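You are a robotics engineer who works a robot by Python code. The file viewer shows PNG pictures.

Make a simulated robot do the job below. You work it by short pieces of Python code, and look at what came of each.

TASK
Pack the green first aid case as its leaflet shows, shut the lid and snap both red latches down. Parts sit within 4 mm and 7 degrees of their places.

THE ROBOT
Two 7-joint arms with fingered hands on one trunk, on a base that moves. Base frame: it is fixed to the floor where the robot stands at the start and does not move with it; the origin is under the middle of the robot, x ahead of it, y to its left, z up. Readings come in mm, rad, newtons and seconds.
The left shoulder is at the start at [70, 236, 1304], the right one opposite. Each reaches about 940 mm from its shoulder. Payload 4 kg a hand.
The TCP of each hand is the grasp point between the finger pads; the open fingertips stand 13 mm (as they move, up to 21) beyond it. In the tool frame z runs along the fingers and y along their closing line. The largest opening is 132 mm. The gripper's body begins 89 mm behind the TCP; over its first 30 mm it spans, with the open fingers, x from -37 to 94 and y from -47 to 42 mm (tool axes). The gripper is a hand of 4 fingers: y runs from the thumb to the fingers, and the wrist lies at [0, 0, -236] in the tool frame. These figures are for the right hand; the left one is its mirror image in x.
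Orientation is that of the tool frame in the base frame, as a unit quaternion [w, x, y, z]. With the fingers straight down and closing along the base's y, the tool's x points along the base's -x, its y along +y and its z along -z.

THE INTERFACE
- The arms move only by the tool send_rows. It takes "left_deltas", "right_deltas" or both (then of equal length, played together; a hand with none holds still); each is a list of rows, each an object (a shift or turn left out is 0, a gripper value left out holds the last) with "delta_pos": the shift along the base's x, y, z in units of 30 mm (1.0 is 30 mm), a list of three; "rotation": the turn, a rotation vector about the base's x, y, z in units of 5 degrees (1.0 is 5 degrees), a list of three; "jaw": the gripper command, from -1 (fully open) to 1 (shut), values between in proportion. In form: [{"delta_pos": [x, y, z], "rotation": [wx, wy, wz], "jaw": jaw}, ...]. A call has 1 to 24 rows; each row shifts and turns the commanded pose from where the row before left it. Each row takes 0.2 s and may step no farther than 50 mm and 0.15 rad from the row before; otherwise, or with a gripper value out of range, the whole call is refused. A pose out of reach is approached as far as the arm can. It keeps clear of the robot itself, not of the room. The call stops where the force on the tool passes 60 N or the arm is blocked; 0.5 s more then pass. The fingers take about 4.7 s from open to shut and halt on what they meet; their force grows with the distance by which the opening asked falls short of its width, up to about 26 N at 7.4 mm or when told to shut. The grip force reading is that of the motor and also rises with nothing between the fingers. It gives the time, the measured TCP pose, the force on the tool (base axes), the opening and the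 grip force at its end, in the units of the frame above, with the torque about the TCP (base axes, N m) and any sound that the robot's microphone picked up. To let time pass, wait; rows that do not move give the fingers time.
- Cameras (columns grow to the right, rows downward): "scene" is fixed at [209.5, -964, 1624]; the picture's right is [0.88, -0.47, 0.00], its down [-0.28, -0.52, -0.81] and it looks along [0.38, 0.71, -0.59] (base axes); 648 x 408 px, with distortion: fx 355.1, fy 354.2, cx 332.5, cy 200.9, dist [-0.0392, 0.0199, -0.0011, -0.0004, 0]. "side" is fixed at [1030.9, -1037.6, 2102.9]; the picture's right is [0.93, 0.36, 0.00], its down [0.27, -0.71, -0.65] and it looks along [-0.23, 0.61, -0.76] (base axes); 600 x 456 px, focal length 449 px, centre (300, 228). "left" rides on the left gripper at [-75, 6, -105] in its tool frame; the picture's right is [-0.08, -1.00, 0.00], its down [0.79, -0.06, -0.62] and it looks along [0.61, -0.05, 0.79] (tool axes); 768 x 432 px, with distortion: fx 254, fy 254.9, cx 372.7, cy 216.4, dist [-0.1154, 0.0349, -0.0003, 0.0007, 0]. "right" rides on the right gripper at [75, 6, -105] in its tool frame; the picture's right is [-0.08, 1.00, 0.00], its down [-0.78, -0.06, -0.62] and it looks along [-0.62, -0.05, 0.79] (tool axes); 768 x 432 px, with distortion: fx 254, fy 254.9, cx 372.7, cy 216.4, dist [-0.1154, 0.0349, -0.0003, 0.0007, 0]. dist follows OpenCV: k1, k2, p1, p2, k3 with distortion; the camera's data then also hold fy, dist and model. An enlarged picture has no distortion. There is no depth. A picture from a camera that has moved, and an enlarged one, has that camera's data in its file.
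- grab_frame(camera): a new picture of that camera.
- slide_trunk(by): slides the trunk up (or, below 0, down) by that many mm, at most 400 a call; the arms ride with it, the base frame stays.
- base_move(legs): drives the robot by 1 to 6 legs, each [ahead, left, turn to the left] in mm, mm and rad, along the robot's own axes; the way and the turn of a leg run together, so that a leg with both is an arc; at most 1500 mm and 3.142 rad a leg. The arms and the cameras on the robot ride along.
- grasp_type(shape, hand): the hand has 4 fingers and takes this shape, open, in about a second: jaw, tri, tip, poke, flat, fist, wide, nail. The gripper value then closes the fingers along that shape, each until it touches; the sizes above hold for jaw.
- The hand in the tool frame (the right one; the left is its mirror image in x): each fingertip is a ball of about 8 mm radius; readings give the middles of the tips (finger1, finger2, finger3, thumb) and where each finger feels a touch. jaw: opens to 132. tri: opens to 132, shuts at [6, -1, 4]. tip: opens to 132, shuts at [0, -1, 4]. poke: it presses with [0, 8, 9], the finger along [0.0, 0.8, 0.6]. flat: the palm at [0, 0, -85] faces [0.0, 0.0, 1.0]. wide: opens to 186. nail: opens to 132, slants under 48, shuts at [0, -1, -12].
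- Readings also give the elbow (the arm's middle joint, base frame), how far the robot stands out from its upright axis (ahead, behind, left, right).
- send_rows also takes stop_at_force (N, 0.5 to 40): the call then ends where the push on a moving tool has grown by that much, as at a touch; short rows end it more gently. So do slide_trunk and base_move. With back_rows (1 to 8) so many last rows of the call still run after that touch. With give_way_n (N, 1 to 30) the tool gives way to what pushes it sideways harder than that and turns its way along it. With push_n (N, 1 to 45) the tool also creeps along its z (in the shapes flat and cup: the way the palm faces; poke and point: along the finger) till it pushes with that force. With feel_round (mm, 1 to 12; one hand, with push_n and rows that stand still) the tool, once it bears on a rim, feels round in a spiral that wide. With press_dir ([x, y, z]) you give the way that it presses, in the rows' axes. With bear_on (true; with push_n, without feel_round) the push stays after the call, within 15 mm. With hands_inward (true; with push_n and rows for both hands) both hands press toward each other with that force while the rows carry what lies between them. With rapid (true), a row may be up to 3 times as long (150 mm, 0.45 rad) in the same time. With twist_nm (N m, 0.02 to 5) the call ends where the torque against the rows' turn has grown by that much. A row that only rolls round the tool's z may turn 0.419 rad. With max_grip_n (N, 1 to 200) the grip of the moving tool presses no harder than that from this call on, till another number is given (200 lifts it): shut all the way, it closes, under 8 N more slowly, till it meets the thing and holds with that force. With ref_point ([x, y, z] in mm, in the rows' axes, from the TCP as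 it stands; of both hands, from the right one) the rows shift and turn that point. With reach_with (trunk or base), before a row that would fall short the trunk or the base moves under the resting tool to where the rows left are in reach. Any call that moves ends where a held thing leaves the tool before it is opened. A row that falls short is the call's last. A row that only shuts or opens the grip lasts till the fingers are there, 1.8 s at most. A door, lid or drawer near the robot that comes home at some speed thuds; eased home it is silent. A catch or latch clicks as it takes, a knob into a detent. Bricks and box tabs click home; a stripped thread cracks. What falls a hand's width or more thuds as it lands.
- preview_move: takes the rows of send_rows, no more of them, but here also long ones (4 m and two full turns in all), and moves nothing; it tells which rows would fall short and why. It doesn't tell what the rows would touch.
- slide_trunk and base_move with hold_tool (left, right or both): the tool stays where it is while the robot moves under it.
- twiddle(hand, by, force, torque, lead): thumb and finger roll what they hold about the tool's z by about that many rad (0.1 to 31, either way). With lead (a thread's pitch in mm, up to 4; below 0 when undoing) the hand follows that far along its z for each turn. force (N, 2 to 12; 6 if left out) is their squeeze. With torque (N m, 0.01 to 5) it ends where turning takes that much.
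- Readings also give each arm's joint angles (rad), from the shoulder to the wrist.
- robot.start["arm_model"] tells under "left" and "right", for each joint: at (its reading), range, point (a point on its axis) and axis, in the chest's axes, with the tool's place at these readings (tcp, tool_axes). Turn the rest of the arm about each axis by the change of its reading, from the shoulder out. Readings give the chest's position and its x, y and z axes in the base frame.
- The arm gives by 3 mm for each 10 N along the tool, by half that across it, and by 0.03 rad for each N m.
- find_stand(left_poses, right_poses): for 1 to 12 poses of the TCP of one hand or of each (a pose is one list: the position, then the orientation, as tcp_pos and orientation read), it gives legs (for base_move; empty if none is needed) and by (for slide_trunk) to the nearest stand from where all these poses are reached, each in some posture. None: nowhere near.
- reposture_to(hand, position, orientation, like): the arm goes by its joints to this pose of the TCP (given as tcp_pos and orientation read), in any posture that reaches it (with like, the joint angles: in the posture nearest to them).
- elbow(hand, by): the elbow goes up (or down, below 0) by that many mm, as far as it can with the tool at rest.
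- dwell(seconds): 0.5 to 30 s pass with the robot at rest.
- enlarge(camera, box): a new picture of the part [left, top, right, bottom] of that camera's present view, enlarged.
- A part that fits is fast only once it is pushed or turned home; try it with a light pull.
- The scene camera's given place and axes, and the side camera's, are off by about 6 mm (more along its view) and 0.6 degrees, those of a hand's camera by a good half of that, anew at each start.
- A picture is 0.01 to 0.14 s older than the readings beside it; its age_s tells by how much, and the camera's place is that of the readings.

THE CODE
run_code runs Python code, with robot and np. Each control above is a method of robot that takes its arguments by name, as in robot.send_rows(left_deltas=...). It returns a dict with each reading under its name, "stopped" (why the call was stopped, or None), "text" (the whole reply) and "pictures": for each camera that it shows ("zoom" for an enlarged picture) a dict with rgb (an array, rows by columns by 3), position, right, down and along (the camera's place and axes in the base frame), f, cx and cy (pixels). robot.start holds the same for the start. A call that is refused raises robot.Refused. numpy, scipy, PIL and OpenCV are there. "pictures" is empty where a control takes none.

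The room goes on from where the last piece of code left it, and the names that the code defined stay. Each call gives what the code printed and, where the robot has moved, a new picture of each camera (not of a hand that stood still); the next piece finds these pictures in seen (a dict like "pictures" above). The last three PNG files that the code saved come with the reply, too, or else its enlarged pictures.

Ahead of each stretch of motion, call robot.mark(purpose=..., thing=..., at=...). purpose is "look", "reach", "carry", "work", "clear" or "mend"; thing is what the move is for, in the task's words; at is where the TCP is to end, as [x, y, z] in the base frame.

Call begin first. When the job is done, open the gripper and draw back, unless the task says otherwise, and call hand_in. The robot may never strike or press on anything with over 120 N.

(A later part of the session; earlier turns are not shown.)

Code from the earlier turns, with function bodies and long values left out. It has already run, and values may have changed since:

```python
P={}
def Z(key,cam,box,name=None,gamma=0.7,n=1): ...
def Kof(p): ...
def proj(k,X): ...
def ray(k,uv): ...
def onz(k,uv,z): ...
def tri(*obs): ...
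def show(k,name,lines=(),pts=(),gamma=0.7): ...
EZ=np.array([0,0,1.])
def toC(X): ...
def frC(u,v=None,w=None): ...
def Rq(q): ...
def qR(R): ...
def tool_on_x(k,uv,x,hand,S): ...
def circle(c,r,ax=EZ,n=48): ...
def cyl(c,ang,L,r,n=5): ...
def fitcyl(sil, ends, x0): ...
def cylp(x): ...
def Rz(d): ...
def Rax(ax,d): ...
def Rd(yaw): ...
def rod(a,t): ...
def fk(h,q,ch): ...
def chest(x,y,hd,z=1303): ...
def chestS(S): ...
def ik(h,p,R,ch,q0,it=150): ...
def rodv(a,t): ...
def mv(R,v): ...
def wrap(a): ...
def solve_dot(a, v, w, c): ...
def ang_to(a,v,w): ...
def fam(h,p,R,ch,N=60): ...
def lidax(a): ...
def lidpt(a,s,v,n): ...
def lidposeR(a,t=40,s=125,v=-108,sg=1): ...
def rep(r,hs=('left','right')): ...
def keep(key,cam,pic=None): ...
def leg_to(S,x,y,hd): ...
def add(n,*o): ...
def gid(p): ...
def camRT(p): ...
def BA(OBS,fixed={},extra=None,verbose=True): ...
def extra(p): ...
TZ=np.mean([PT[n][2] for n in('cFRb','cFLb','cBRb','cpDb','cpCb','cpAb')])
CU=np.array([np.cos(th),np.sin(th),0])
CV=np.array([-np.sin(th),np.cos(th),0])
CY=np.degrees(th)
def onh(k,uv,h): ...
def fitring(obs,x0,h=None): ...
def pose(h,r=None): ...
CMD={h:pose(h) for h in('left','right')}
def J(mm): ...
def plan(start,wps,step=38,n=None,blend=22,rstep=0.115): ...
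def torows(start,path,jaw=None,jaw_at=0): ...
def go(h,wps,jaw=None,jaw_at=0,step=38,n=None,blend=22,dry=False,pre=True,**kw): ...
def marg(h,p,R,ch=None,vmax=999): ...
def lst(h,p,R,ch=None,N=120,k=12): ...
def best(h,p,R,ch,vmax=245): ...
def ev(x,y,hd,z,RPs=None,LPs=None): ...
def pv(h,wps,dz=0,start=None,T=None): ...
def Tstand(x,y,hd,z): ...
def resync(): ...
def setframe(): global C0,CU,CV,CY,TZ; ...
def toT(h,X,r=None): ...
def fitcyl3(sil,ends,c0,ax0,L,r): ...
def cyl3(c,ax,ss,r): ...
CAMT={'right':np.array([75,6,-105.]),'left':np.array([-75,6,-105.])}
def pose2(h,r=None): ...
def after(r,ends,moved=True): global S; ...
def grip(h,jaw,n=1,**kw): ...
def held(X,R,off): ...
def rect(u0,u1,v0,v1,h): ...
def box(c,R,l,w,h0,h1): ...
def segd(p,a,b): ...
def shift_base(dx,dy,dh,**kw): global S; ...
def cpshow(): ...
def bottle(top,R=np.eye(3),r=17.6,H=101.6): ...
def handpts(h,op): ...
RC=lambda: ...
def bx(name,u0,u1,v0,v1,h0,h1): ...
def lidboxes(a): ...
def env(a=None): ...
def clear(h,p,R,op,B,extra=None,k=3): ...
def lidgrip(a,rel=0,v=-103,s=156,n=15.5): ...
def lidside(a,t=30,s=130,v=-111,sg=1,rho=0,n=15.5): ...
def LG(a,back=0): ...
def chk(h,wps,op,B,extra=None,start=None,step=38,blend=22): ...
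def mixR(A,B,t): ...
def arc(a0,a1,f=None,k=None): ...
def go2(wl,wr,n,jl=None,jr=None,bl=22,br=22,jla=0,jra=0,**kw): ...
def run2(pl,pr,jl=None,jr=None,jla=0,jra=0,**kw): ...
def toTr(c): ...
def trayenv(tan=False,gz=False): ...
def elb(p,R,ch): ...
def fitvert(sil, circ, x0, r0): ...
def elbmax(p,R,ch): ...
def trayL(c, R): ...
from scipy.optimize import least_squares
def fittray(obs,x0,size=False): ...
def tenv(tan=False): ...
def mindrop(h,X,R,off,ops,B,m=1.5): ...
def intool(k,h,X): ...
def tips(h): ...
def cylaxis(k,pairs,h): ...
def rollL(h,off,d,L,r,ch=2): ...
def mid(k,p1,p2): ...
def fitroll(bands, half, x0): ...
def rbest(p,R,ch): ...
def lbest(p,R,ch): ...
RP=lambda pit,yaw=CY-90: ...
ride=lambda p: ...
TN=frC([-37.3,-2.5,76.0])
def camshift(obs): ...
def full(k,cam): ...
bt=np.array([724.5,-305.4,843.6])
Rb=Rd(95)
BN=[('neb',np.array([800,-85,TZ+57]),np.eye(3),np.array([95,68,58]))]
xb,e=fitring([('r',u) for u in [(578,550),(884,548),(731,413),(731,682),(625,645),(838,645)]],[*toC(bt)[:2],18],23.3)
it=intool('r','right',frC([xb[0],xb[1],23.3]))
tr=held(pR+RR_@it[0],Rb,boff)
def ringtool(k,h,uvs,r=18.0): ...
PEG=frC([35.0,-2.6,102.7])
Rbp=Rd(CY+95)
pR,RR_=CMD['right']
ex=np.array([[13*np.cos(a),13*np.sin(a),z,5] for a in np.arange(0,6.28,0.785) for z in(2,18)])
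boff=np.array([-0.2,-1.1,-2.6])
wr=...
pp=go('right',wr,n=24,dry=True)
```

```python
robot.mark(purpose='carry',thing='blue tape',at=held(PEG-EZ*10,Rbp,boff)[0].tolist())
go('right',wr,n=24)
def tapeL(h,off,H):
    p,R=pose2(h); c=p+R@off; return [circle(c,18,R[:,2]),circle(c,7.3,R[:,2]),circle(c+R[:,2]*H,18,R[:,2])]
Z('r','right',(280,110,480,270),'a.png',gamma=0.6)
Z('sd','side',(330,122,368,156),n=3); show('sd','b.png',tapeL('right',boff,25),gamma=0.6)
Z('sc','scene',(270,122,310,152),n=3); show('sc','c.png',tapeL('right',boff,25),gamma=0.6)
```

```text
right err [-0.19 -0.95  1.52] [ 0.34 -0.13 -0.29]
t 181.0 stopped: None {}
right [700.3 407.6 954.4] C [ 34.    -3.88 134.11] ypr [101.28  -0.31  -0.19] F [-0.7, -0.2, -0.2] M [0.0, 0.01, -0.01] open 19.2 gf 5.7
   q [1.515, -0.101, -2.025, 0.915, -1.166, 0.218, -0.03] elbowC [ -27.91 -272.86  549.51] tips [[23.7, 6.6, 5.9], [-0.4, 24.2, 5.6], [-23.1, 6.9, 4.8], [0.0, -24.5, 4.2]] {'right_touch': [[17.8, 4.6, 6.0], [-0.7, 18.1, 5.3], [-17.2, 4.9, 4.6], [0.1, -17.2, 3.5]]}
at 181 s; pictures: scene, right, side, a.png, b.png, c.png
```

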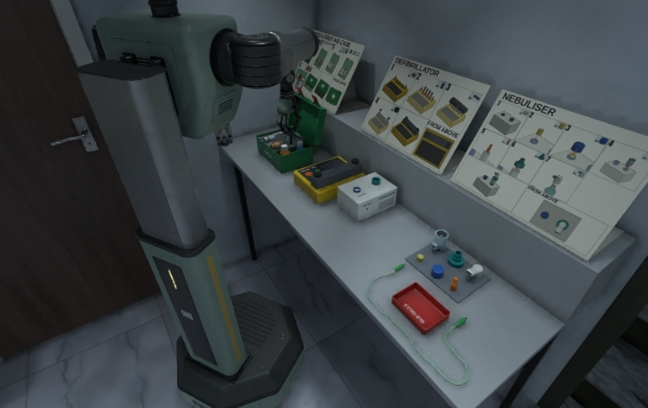

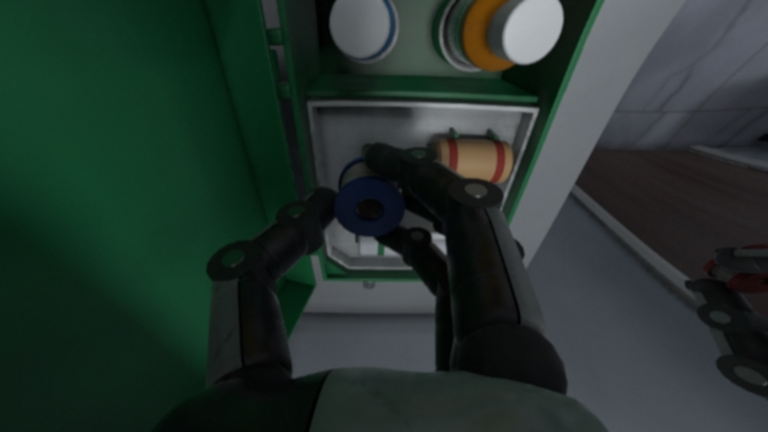

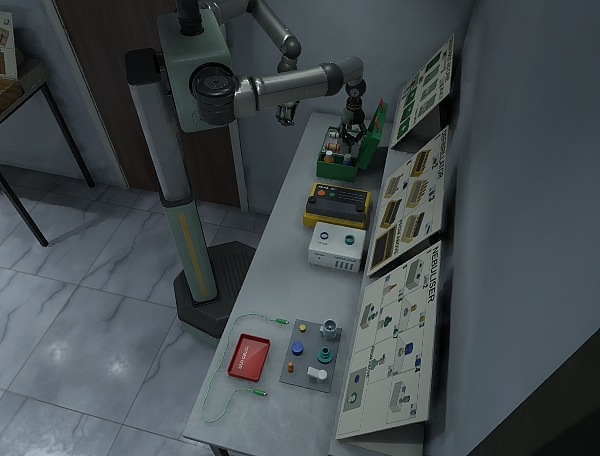

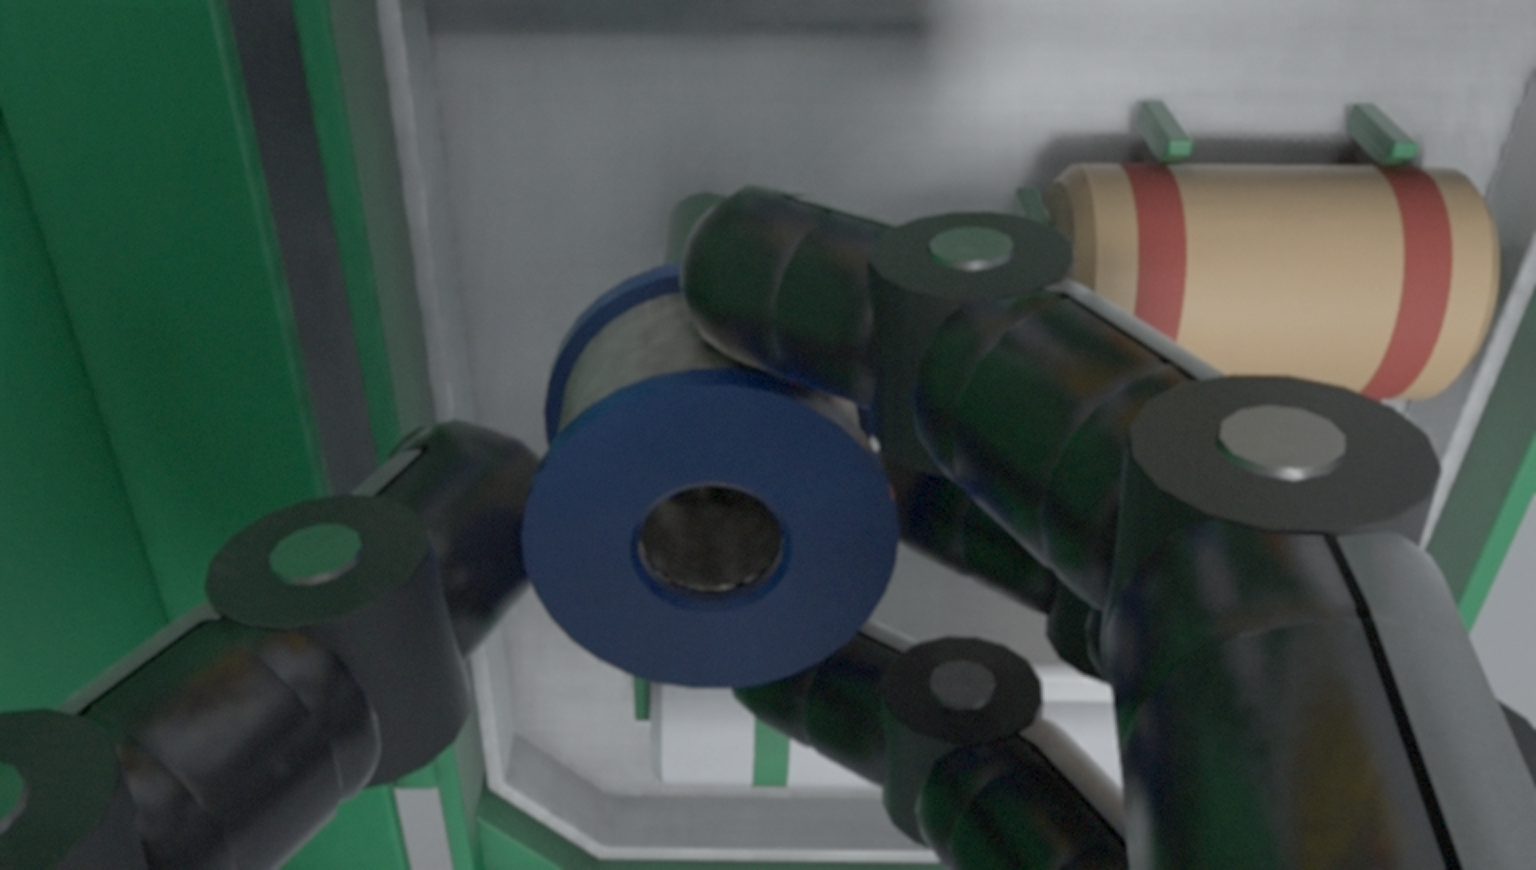

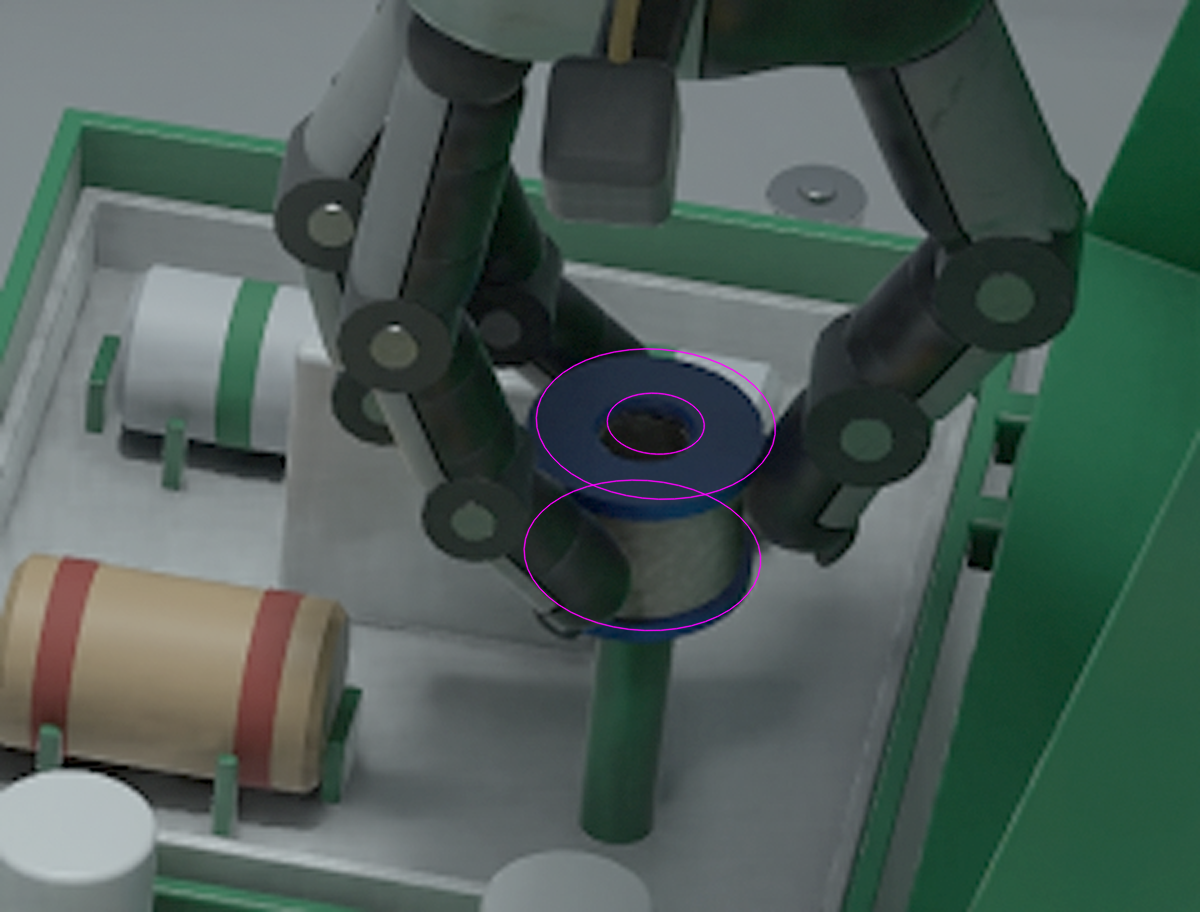

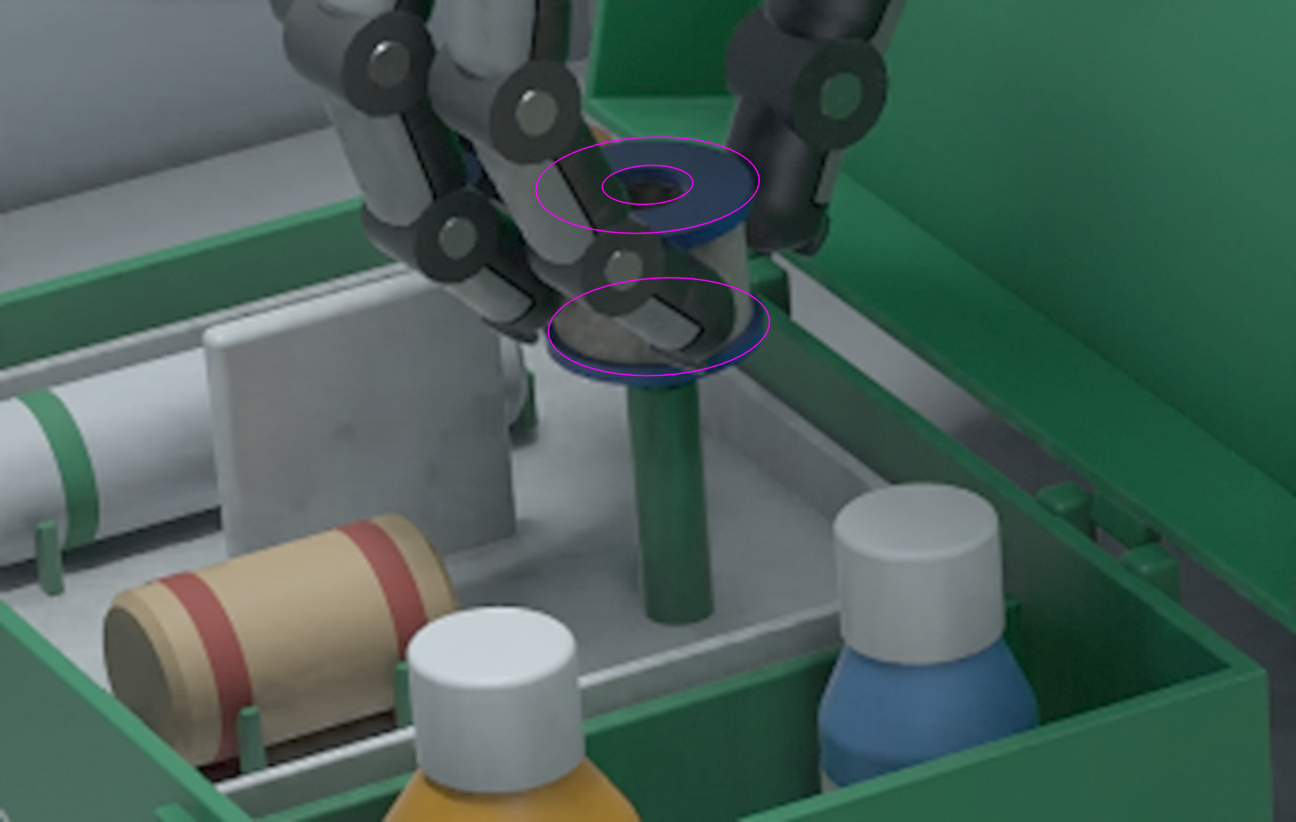

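```python
def vaxis(obs):
    # vertical axis through pixels of several cameras
    A=[];b=[]
    for k,uv in obs:
        t,v=ray(k,uv); n=np.cross(v,EZ); n/=np.linalg.norm(n); A.append(n[:2]); b.append(n@t)
    x=np.linalg.lstsq(np.array(A),np.array(b),rcond=None)[0]; return toC([x[0],x[1],TZ])[:2]
print('peg',vaxis([('sd',(633,650)),('sd',(616,820)),('sc',(662,395)),('sc',(679,608))]))
print('tape top',toC(tri(('sd',(646,428)),('sc',(646,189)))[0]),vaxis([('sd',(646,428)),('sc',(646,189))]))
print('tape bot',vaxis([('sd',(634,565)),('sc',(658,338))]))
s,e=camshift([('r',(1178,148),frC([-23.9,-21.3,74.2])),('r',(1402,151),frC([-51.7,-21.1,74.2])),('r',(597,860),frC([55.2,115.7,72.8])),('r',(487,787),frC([74,97.2,72.8]))])
tcam=intool('r','right',TN)[1]; Rh=pose('right')[1]; print(s,e,toC(tcam+s+Rh@boff),toC(pose2('right')[0]+Rh@boff),toC(CMD['right'][0]+Rh@boff))
Z('l','left',(345,325,415,365),n=2); show('l','a.png',gamma=0.5)
```

```text
peg [34.86 -2.34]
tape top [ 33.49  -5.26 136.46] [33.49 -5.26]
tape bot [33.8  -4.67]
[-0.46 -1.8  -0.15] [0.1, 0.1, 0.4, 0.4] [ 33.67  -5.21 135.59] [ 34.7   -3.54 136.23] [ 34.85  -3.08 135.47]
at 181 s; pictures: a.png
```

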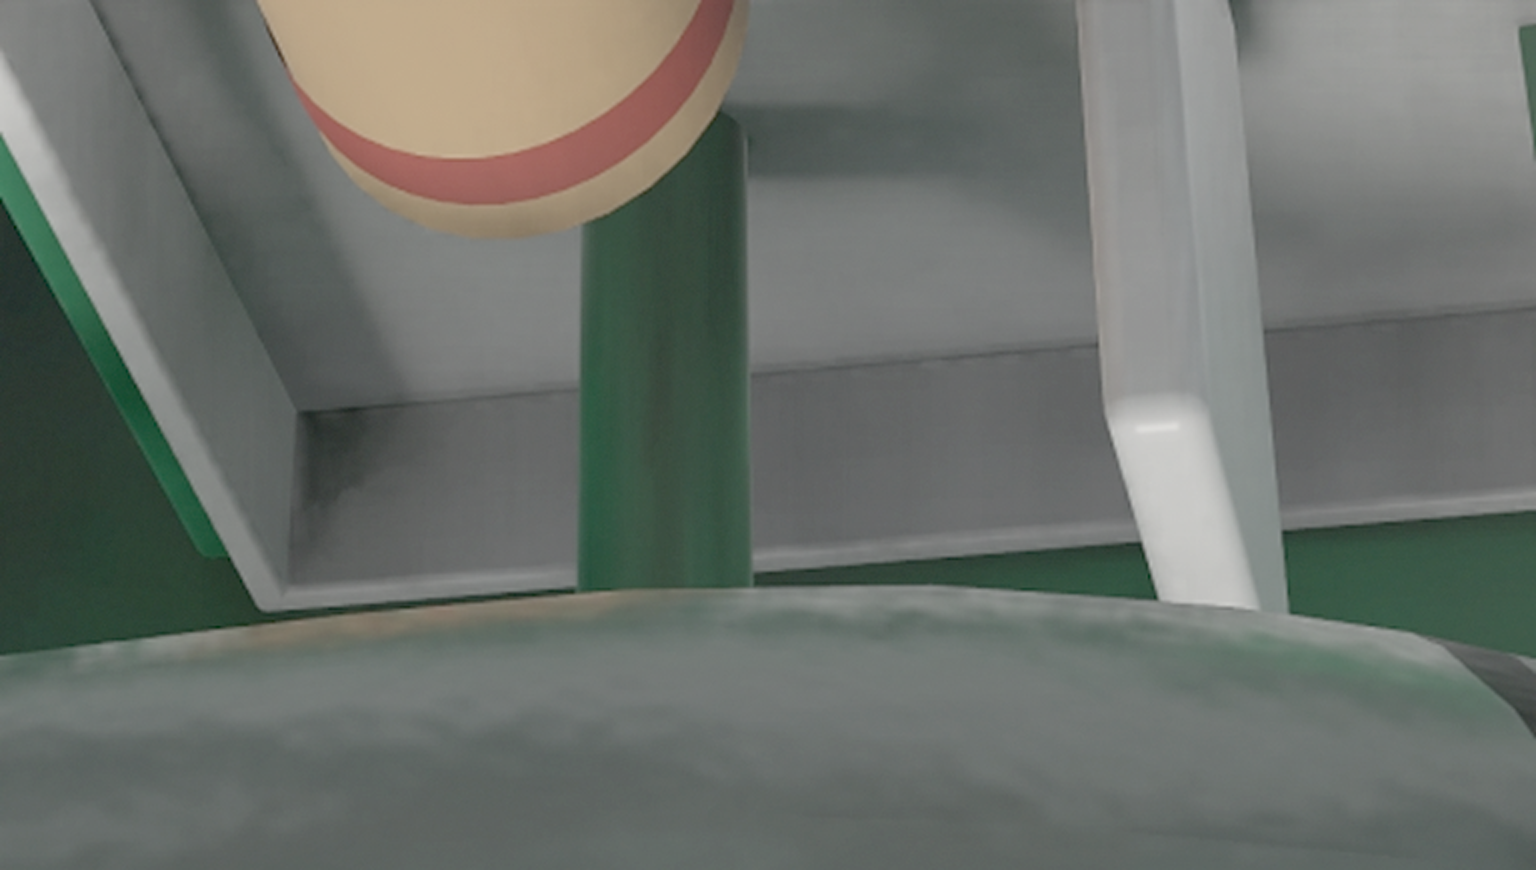

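```python
pR,RR_=CMD['right']; d=CU*1.2+CV*2.5
go('right',[(pR+d-EZ*5,RR_),(pR+d-EZ*38.5,RR_)],n=8,blend=1,stop_at_force=3)
Z('r','right',(280,110,480,270),'a.png',gamma=0.6)
Z('sd','side',(330,122,368,156),'b.png',n=3,gamma=0.6)
Z('sc','scene',(270,122,310,152),'c.png',n=3,gamma=0.6)
```

```text
right err [ 0.52  0.29 -0.29] [-0.01  0.08 -0.15]
t 183.8 stopped: stopped in row 8 (right hand): the force on the tool changed by as much as was asked; the commanded pose now lies on the row's line, as far along as the tool got {}
right [701.9 410.3 914.3] C [35.9  -1.38 94.01] ypr [101.28  -0.16  -0.02] F [-0.1, -2.2, -0.6] M [-0.03, 0.01, 0.0] open 20.0 gf 7.9
   q [1.433, -0.164, -2.082, 0.766, -1.115, 0.239, -0.082] elbowC [ -46.03 -258.09  519.81] tips [[23.7, 6.6, 5.9], [-0.4, 24.2, 5.6], [-23.1, 6.9, 4.8], [0.0, -24.5, 4.2]] {'right_touch': [[17.6, 4.6, 5.8], [-0.2, 16.7, 4.5], [-17.0, 3.7, 4.1], [0.2, -18.5, 4.1]]}
{'stopped in row 8 (right hand)': "the force on the tool changed by as much as was asked; the commanded pose now lies on the row's line, as far along as the tool got"}
at 184 s; pictures: scene, right, side, a.png, b.png, c.png
```

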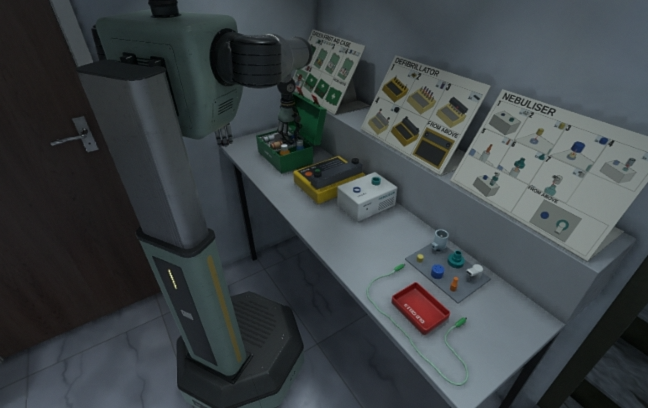

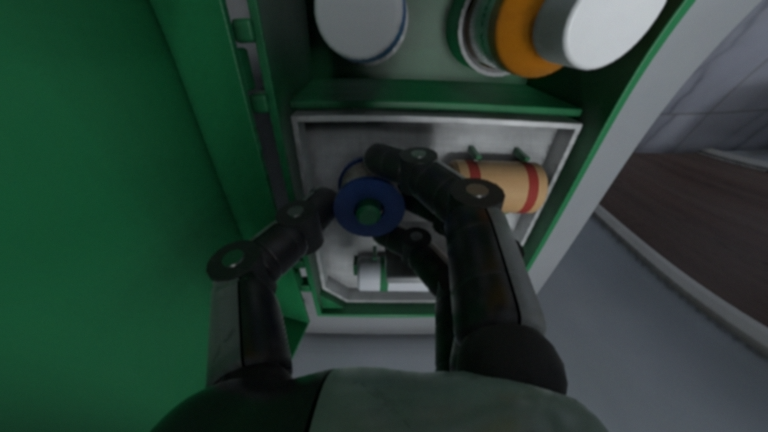

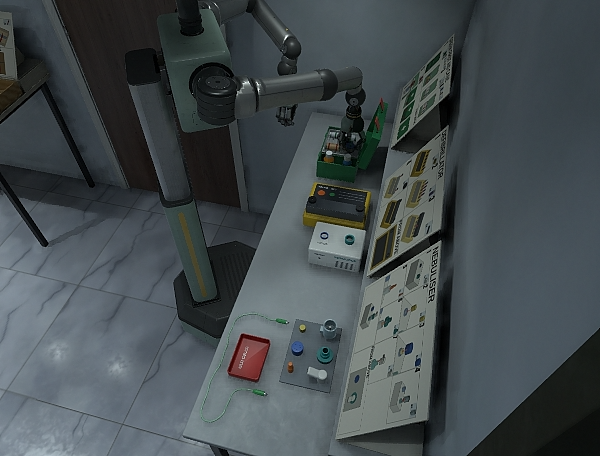

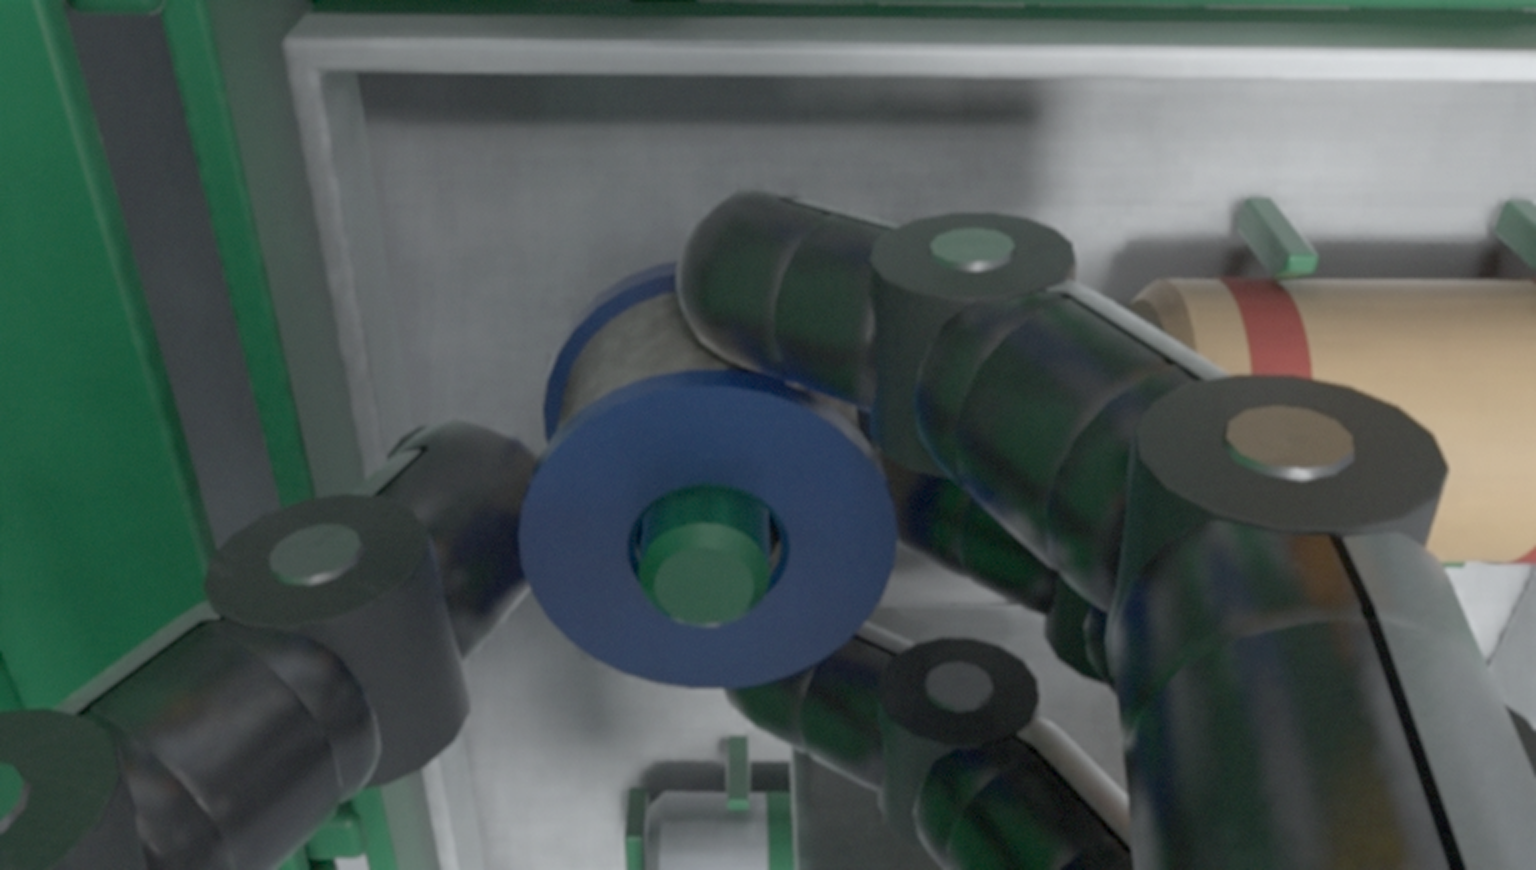

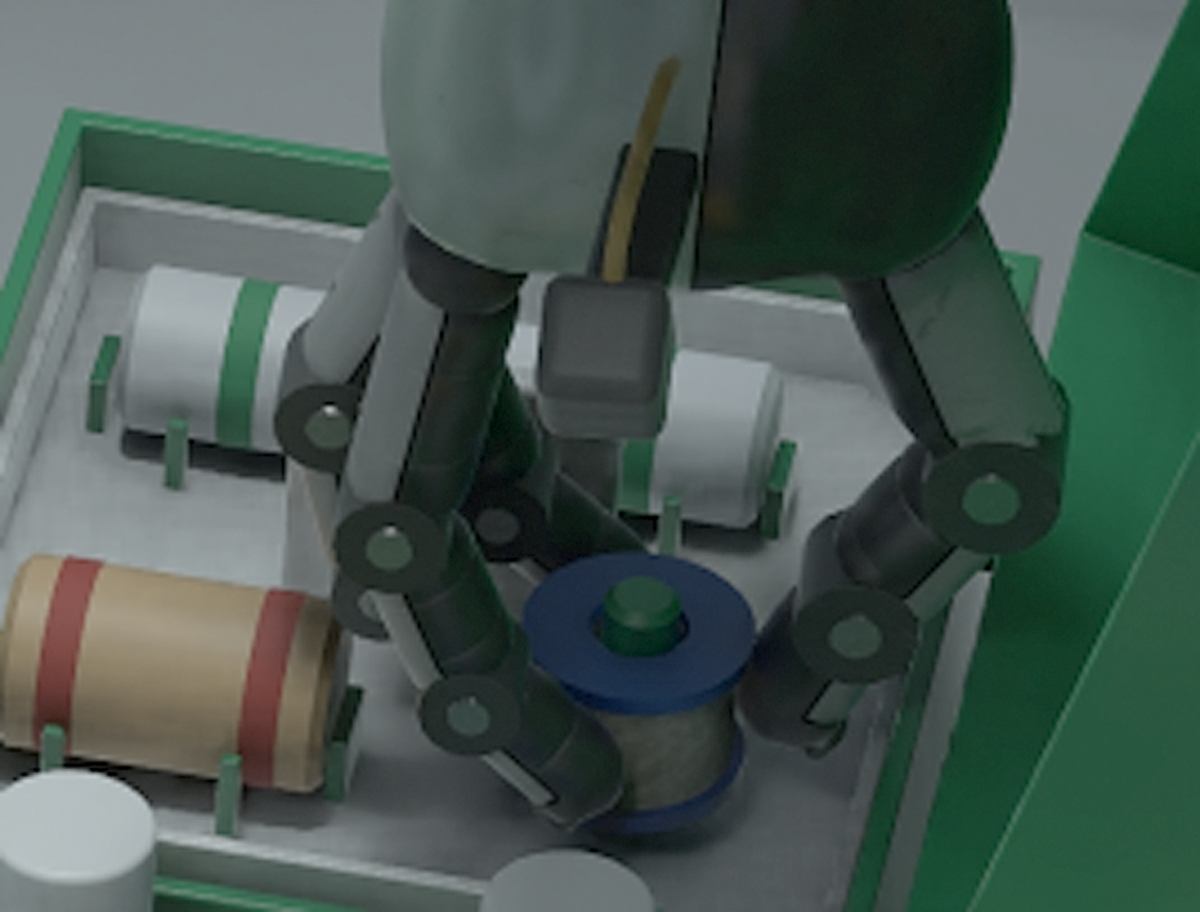

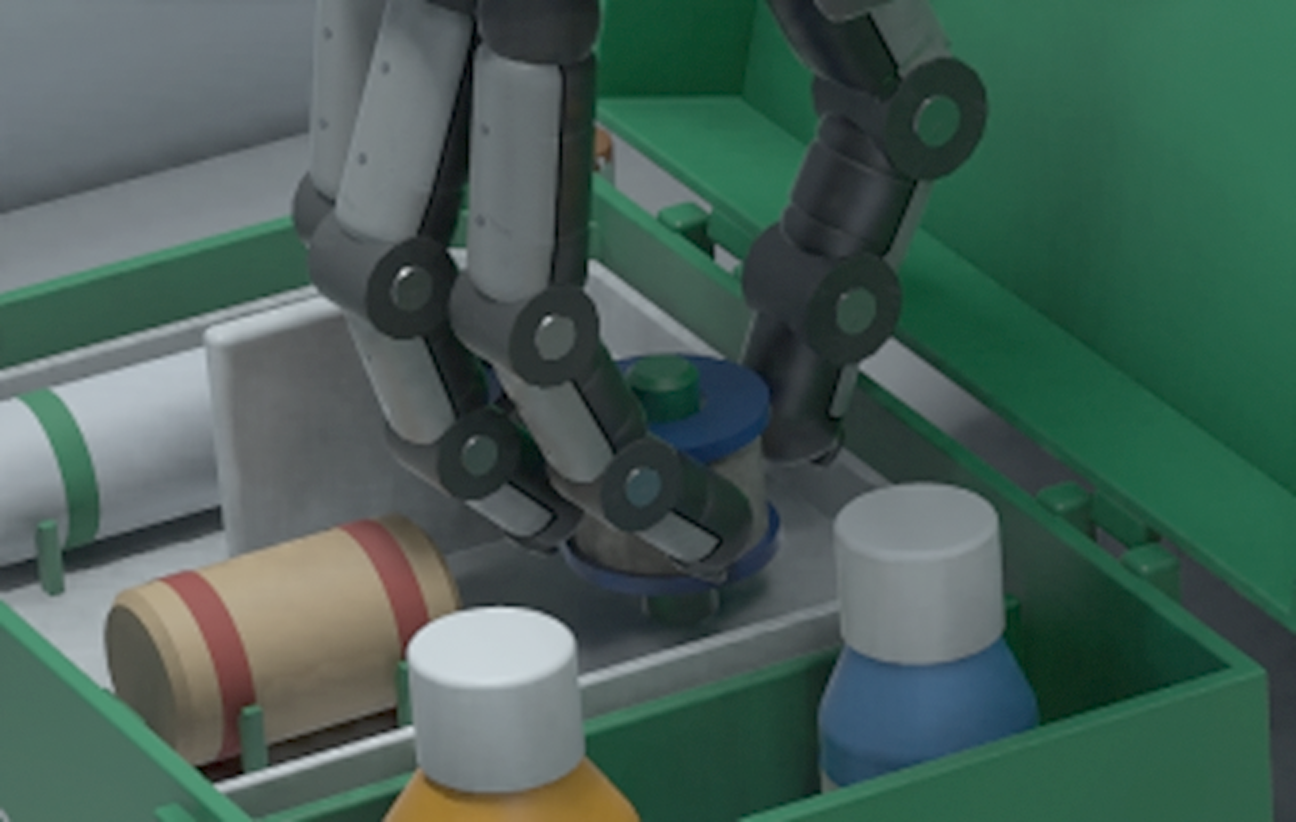

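```python
robot.mark(purpose='clear',thing='blue tape',at=frC([-10,-230,175]).tolist())
grip('right',J(42))
Z('r','right',(280,110,480,270),'a.png',gamma=0.6)
Z('sd','side',(330,122,368,156),'b.png',n=3,gamma=0.6)
Z('l','left',(280,110,480,270),'c.png',gamma=0.55)
```

```text
right err [-1.61  1.74  1.06] [0.16 0.02 0.07]
t 185.5 stopped: None {}
right [700.  412.1 915.9] C [34.22  0.62 95.61] ypr [101.36  -0.32  -0.03] F [-1.8, 0.9, 0.9] M [0.01, -0.03, 0.05] open 45.9 gf 0.1
   q [1.433, -0.164, -2.08, 0.768, -1.115, 0.239, -0.082] elbowC [ -46.03 -258.09  519.81] tips [[22.8, 29.3, 5.0], [-0.4, 31.2, 5.6], [-22.7, 29.4, 5.7], [-0.1, -32.8, 2.1]] {'right_touch': [None, None, None, [2.3, -42.6, 7.2]]}
{'left_mean force': [0.05, 0.16, 0.0], 'right_mean force': [-0.35, -0.99, 0.13]}
at 185 s; pictures: scene, right, side, a.png, b.png, c.png
```

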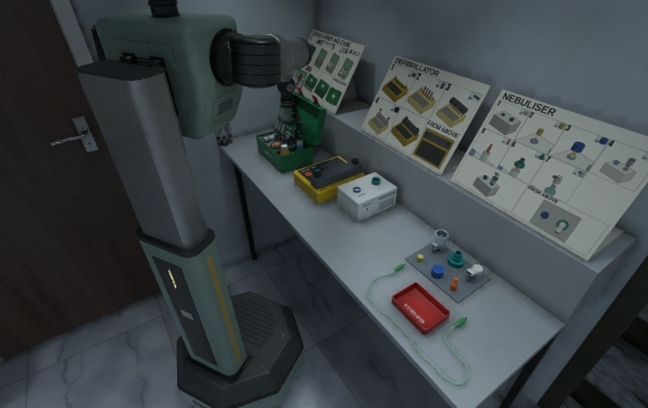

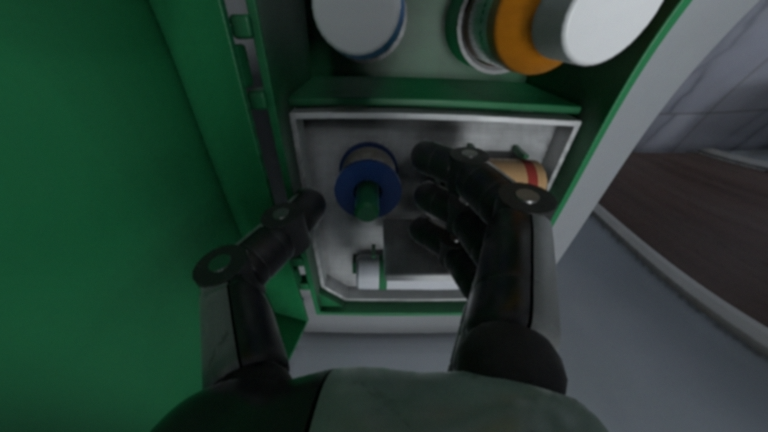

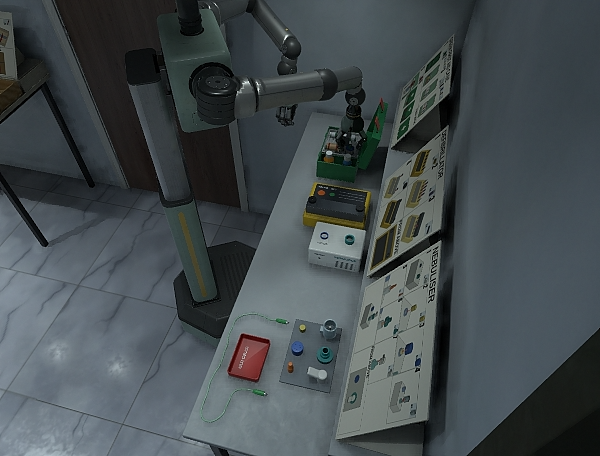

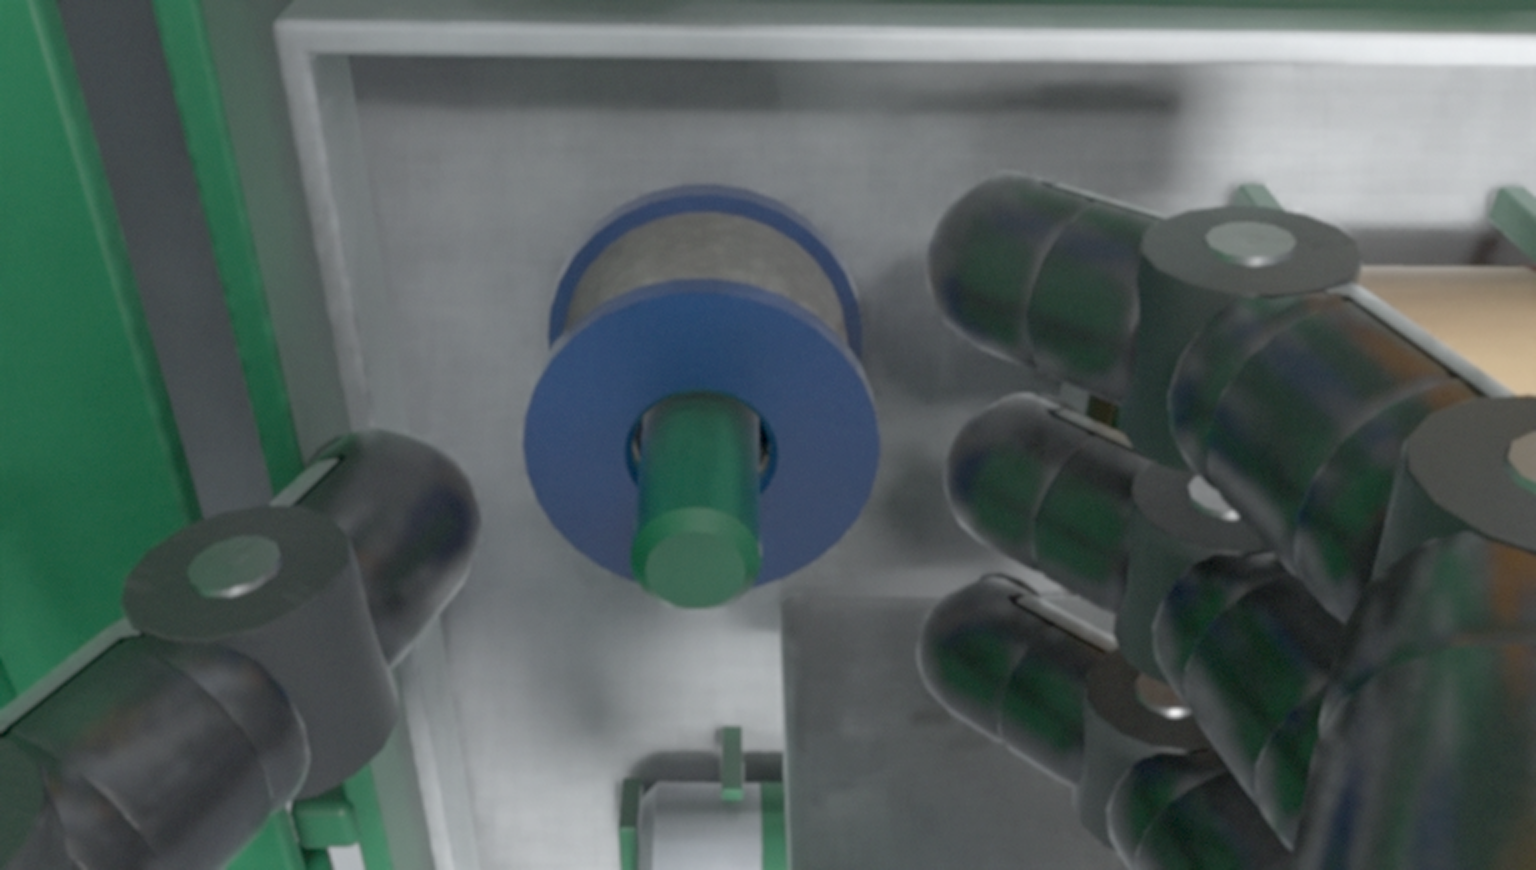

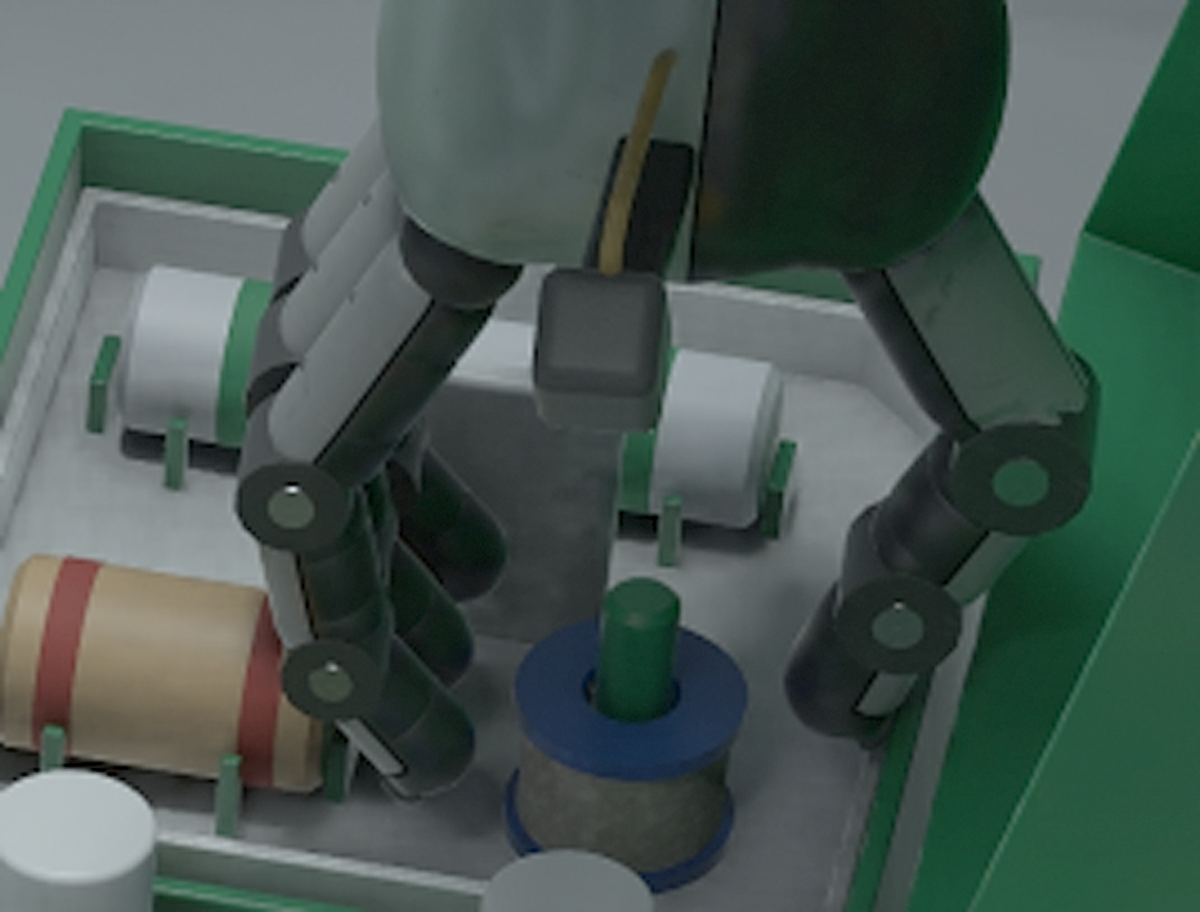

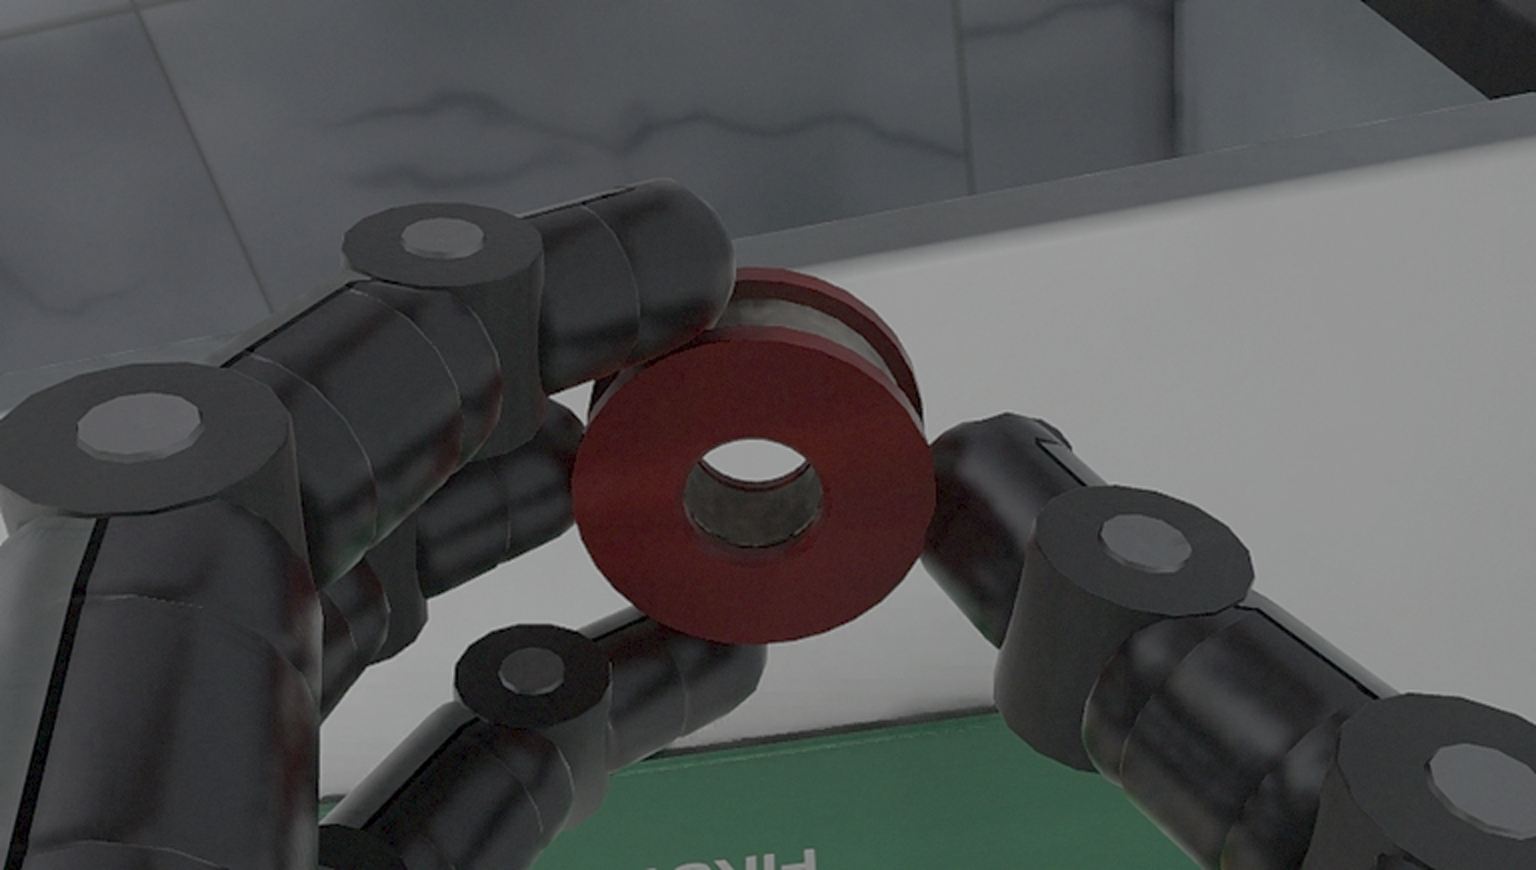

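```python
rt,e=ringtool('l','left',[(573,490),(935,487),(755,339),(757,644),(628,598),(883,597)]); print(rt,e)
rb,e=ringtool('l','left',[(765,267),(850,291),(900,340),(923,420),(590,410)]); print(rb,e)
PEG=frC([35.3,-2.2,102.7]); Rrp=Rd(CY+163); roff=rt
pR,RR_=CMD['right']; pL,RL=CMD['left']
wr=[(pR+EZ*50-CU*6,RR_),(frC([5,-110,170]),RR_),(frC([-15,-290,190]),Rd(CY+95))]
wl=[held(PEG+EZ*46-CU*90-CV*3,Rrp,roff),held(PEG+EZ*42-CU*4,Rrp,roff),held(PEG+EZ*21,Rrp,roff)]
exr=np.array([[13*np.cos(a),13*np.sin(a),z,5] for a in np.arange(0,6.28,0.785) for z in(6,11)])
print(chk('right',wr,46,env()+tenv(True))); print(chk('left',wl,35,env()+tenv(True),exr))
pr=plan(CMD['right'],wr,38,12,20); pl=plan(CMD['left'],wl,38,13,20)
pr=pr+[pr[-1]]*7; pl=[CMD['left']]*6+pl
robot.mark(purpose='carry',thing='red tape',at=held(PEG-EZ*1,Rrp,roff)[0].tolist())
run2(pl,pr)
Z('l','left',(230,40,530,290),'a.png',gamma=0.55)
Z('r','right',(300,270,400,350),'b.png',gamma=0.6)
Z('sc','scene',(270,122,310,152),n=3); show('sc','c.png',tapeL('left',roff,14.5),gamma=0.6)
```

```text
[-1.62  0.96  1.14] 0.3290180953817803
[-1.41  0.6  17.02] 0.15856347680502125
[(2.4, ('tan', 'f2 dist'), 0), (6.3, ('handle', 'f3 dist'), 2), (34.5, ('peg', 't dist'), 11), (35.0, ('acap', 'f1 dist'), 15), (38.3, ('acap', 'f2 dist'), 19)]
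[(7.0, ('peg', 'held'), 59), (20.4, ('handle', 't dist'), 53), (41.0, ('tan', 'held'), 32), (45.8, ('front', 'held'), 28), (60.0, ('front', 'f3 dist'), 21)]
left err [ 1.   -0.57  0.72] [ 0.44 -0.27 -0.02]
right err [-2.15  2.07  2.01] [0.   0.   0.19]
t 190.3 stopped: None {}
left [704.3 409.9 946.6] C [ 38.24  -2.06 126.31] ypr [169.56   0.19  -0.48] F [-0.2, 0.6, -1.2] M [-0.01, -0.02, 0.0] open 21.9 gf 6.9
   q [1.468, 0.03, -1.916, 0.979, -1.216, 0.096, 0.143] elbowC [-226.9    64.34  531.81] tips [[-22.9, 11.4, 5.5], [-0.5, 23.9, 5.4], [22.9, 3.8, 4.0], [-0.5, -25.1, 3.0]] {'left_touch': [[-18.6, 9.4, 5.3], [-1.0, 18.3, 5.3], [16.0, 2.0, 4.1], [-1.7, -17.2, 3.0]]}
right [ 683.1  118.8 1012.1] C [ -16.16 -288.81  191.81] ypr [101.77   0.     0.  ] F [-1.0, -0.2, -0.8] M [0.01, -0.03, 0.01] open 42.4 gf 0.0
   q [1.67, 0.756, -1.96, 2.159, -1.26, -0.119, 0.257] elbowC [  57.1  -545.79  595.21] tips [[22.8, 29.3, 5.0], [-0.3, 28.8, 5.2], [-22.7, 29.4, 5.7], [-1.0, -31.0, 3.6]] {}
at 190 s; pictures: scene, right, left, side, a.png, b.png, c.png
```

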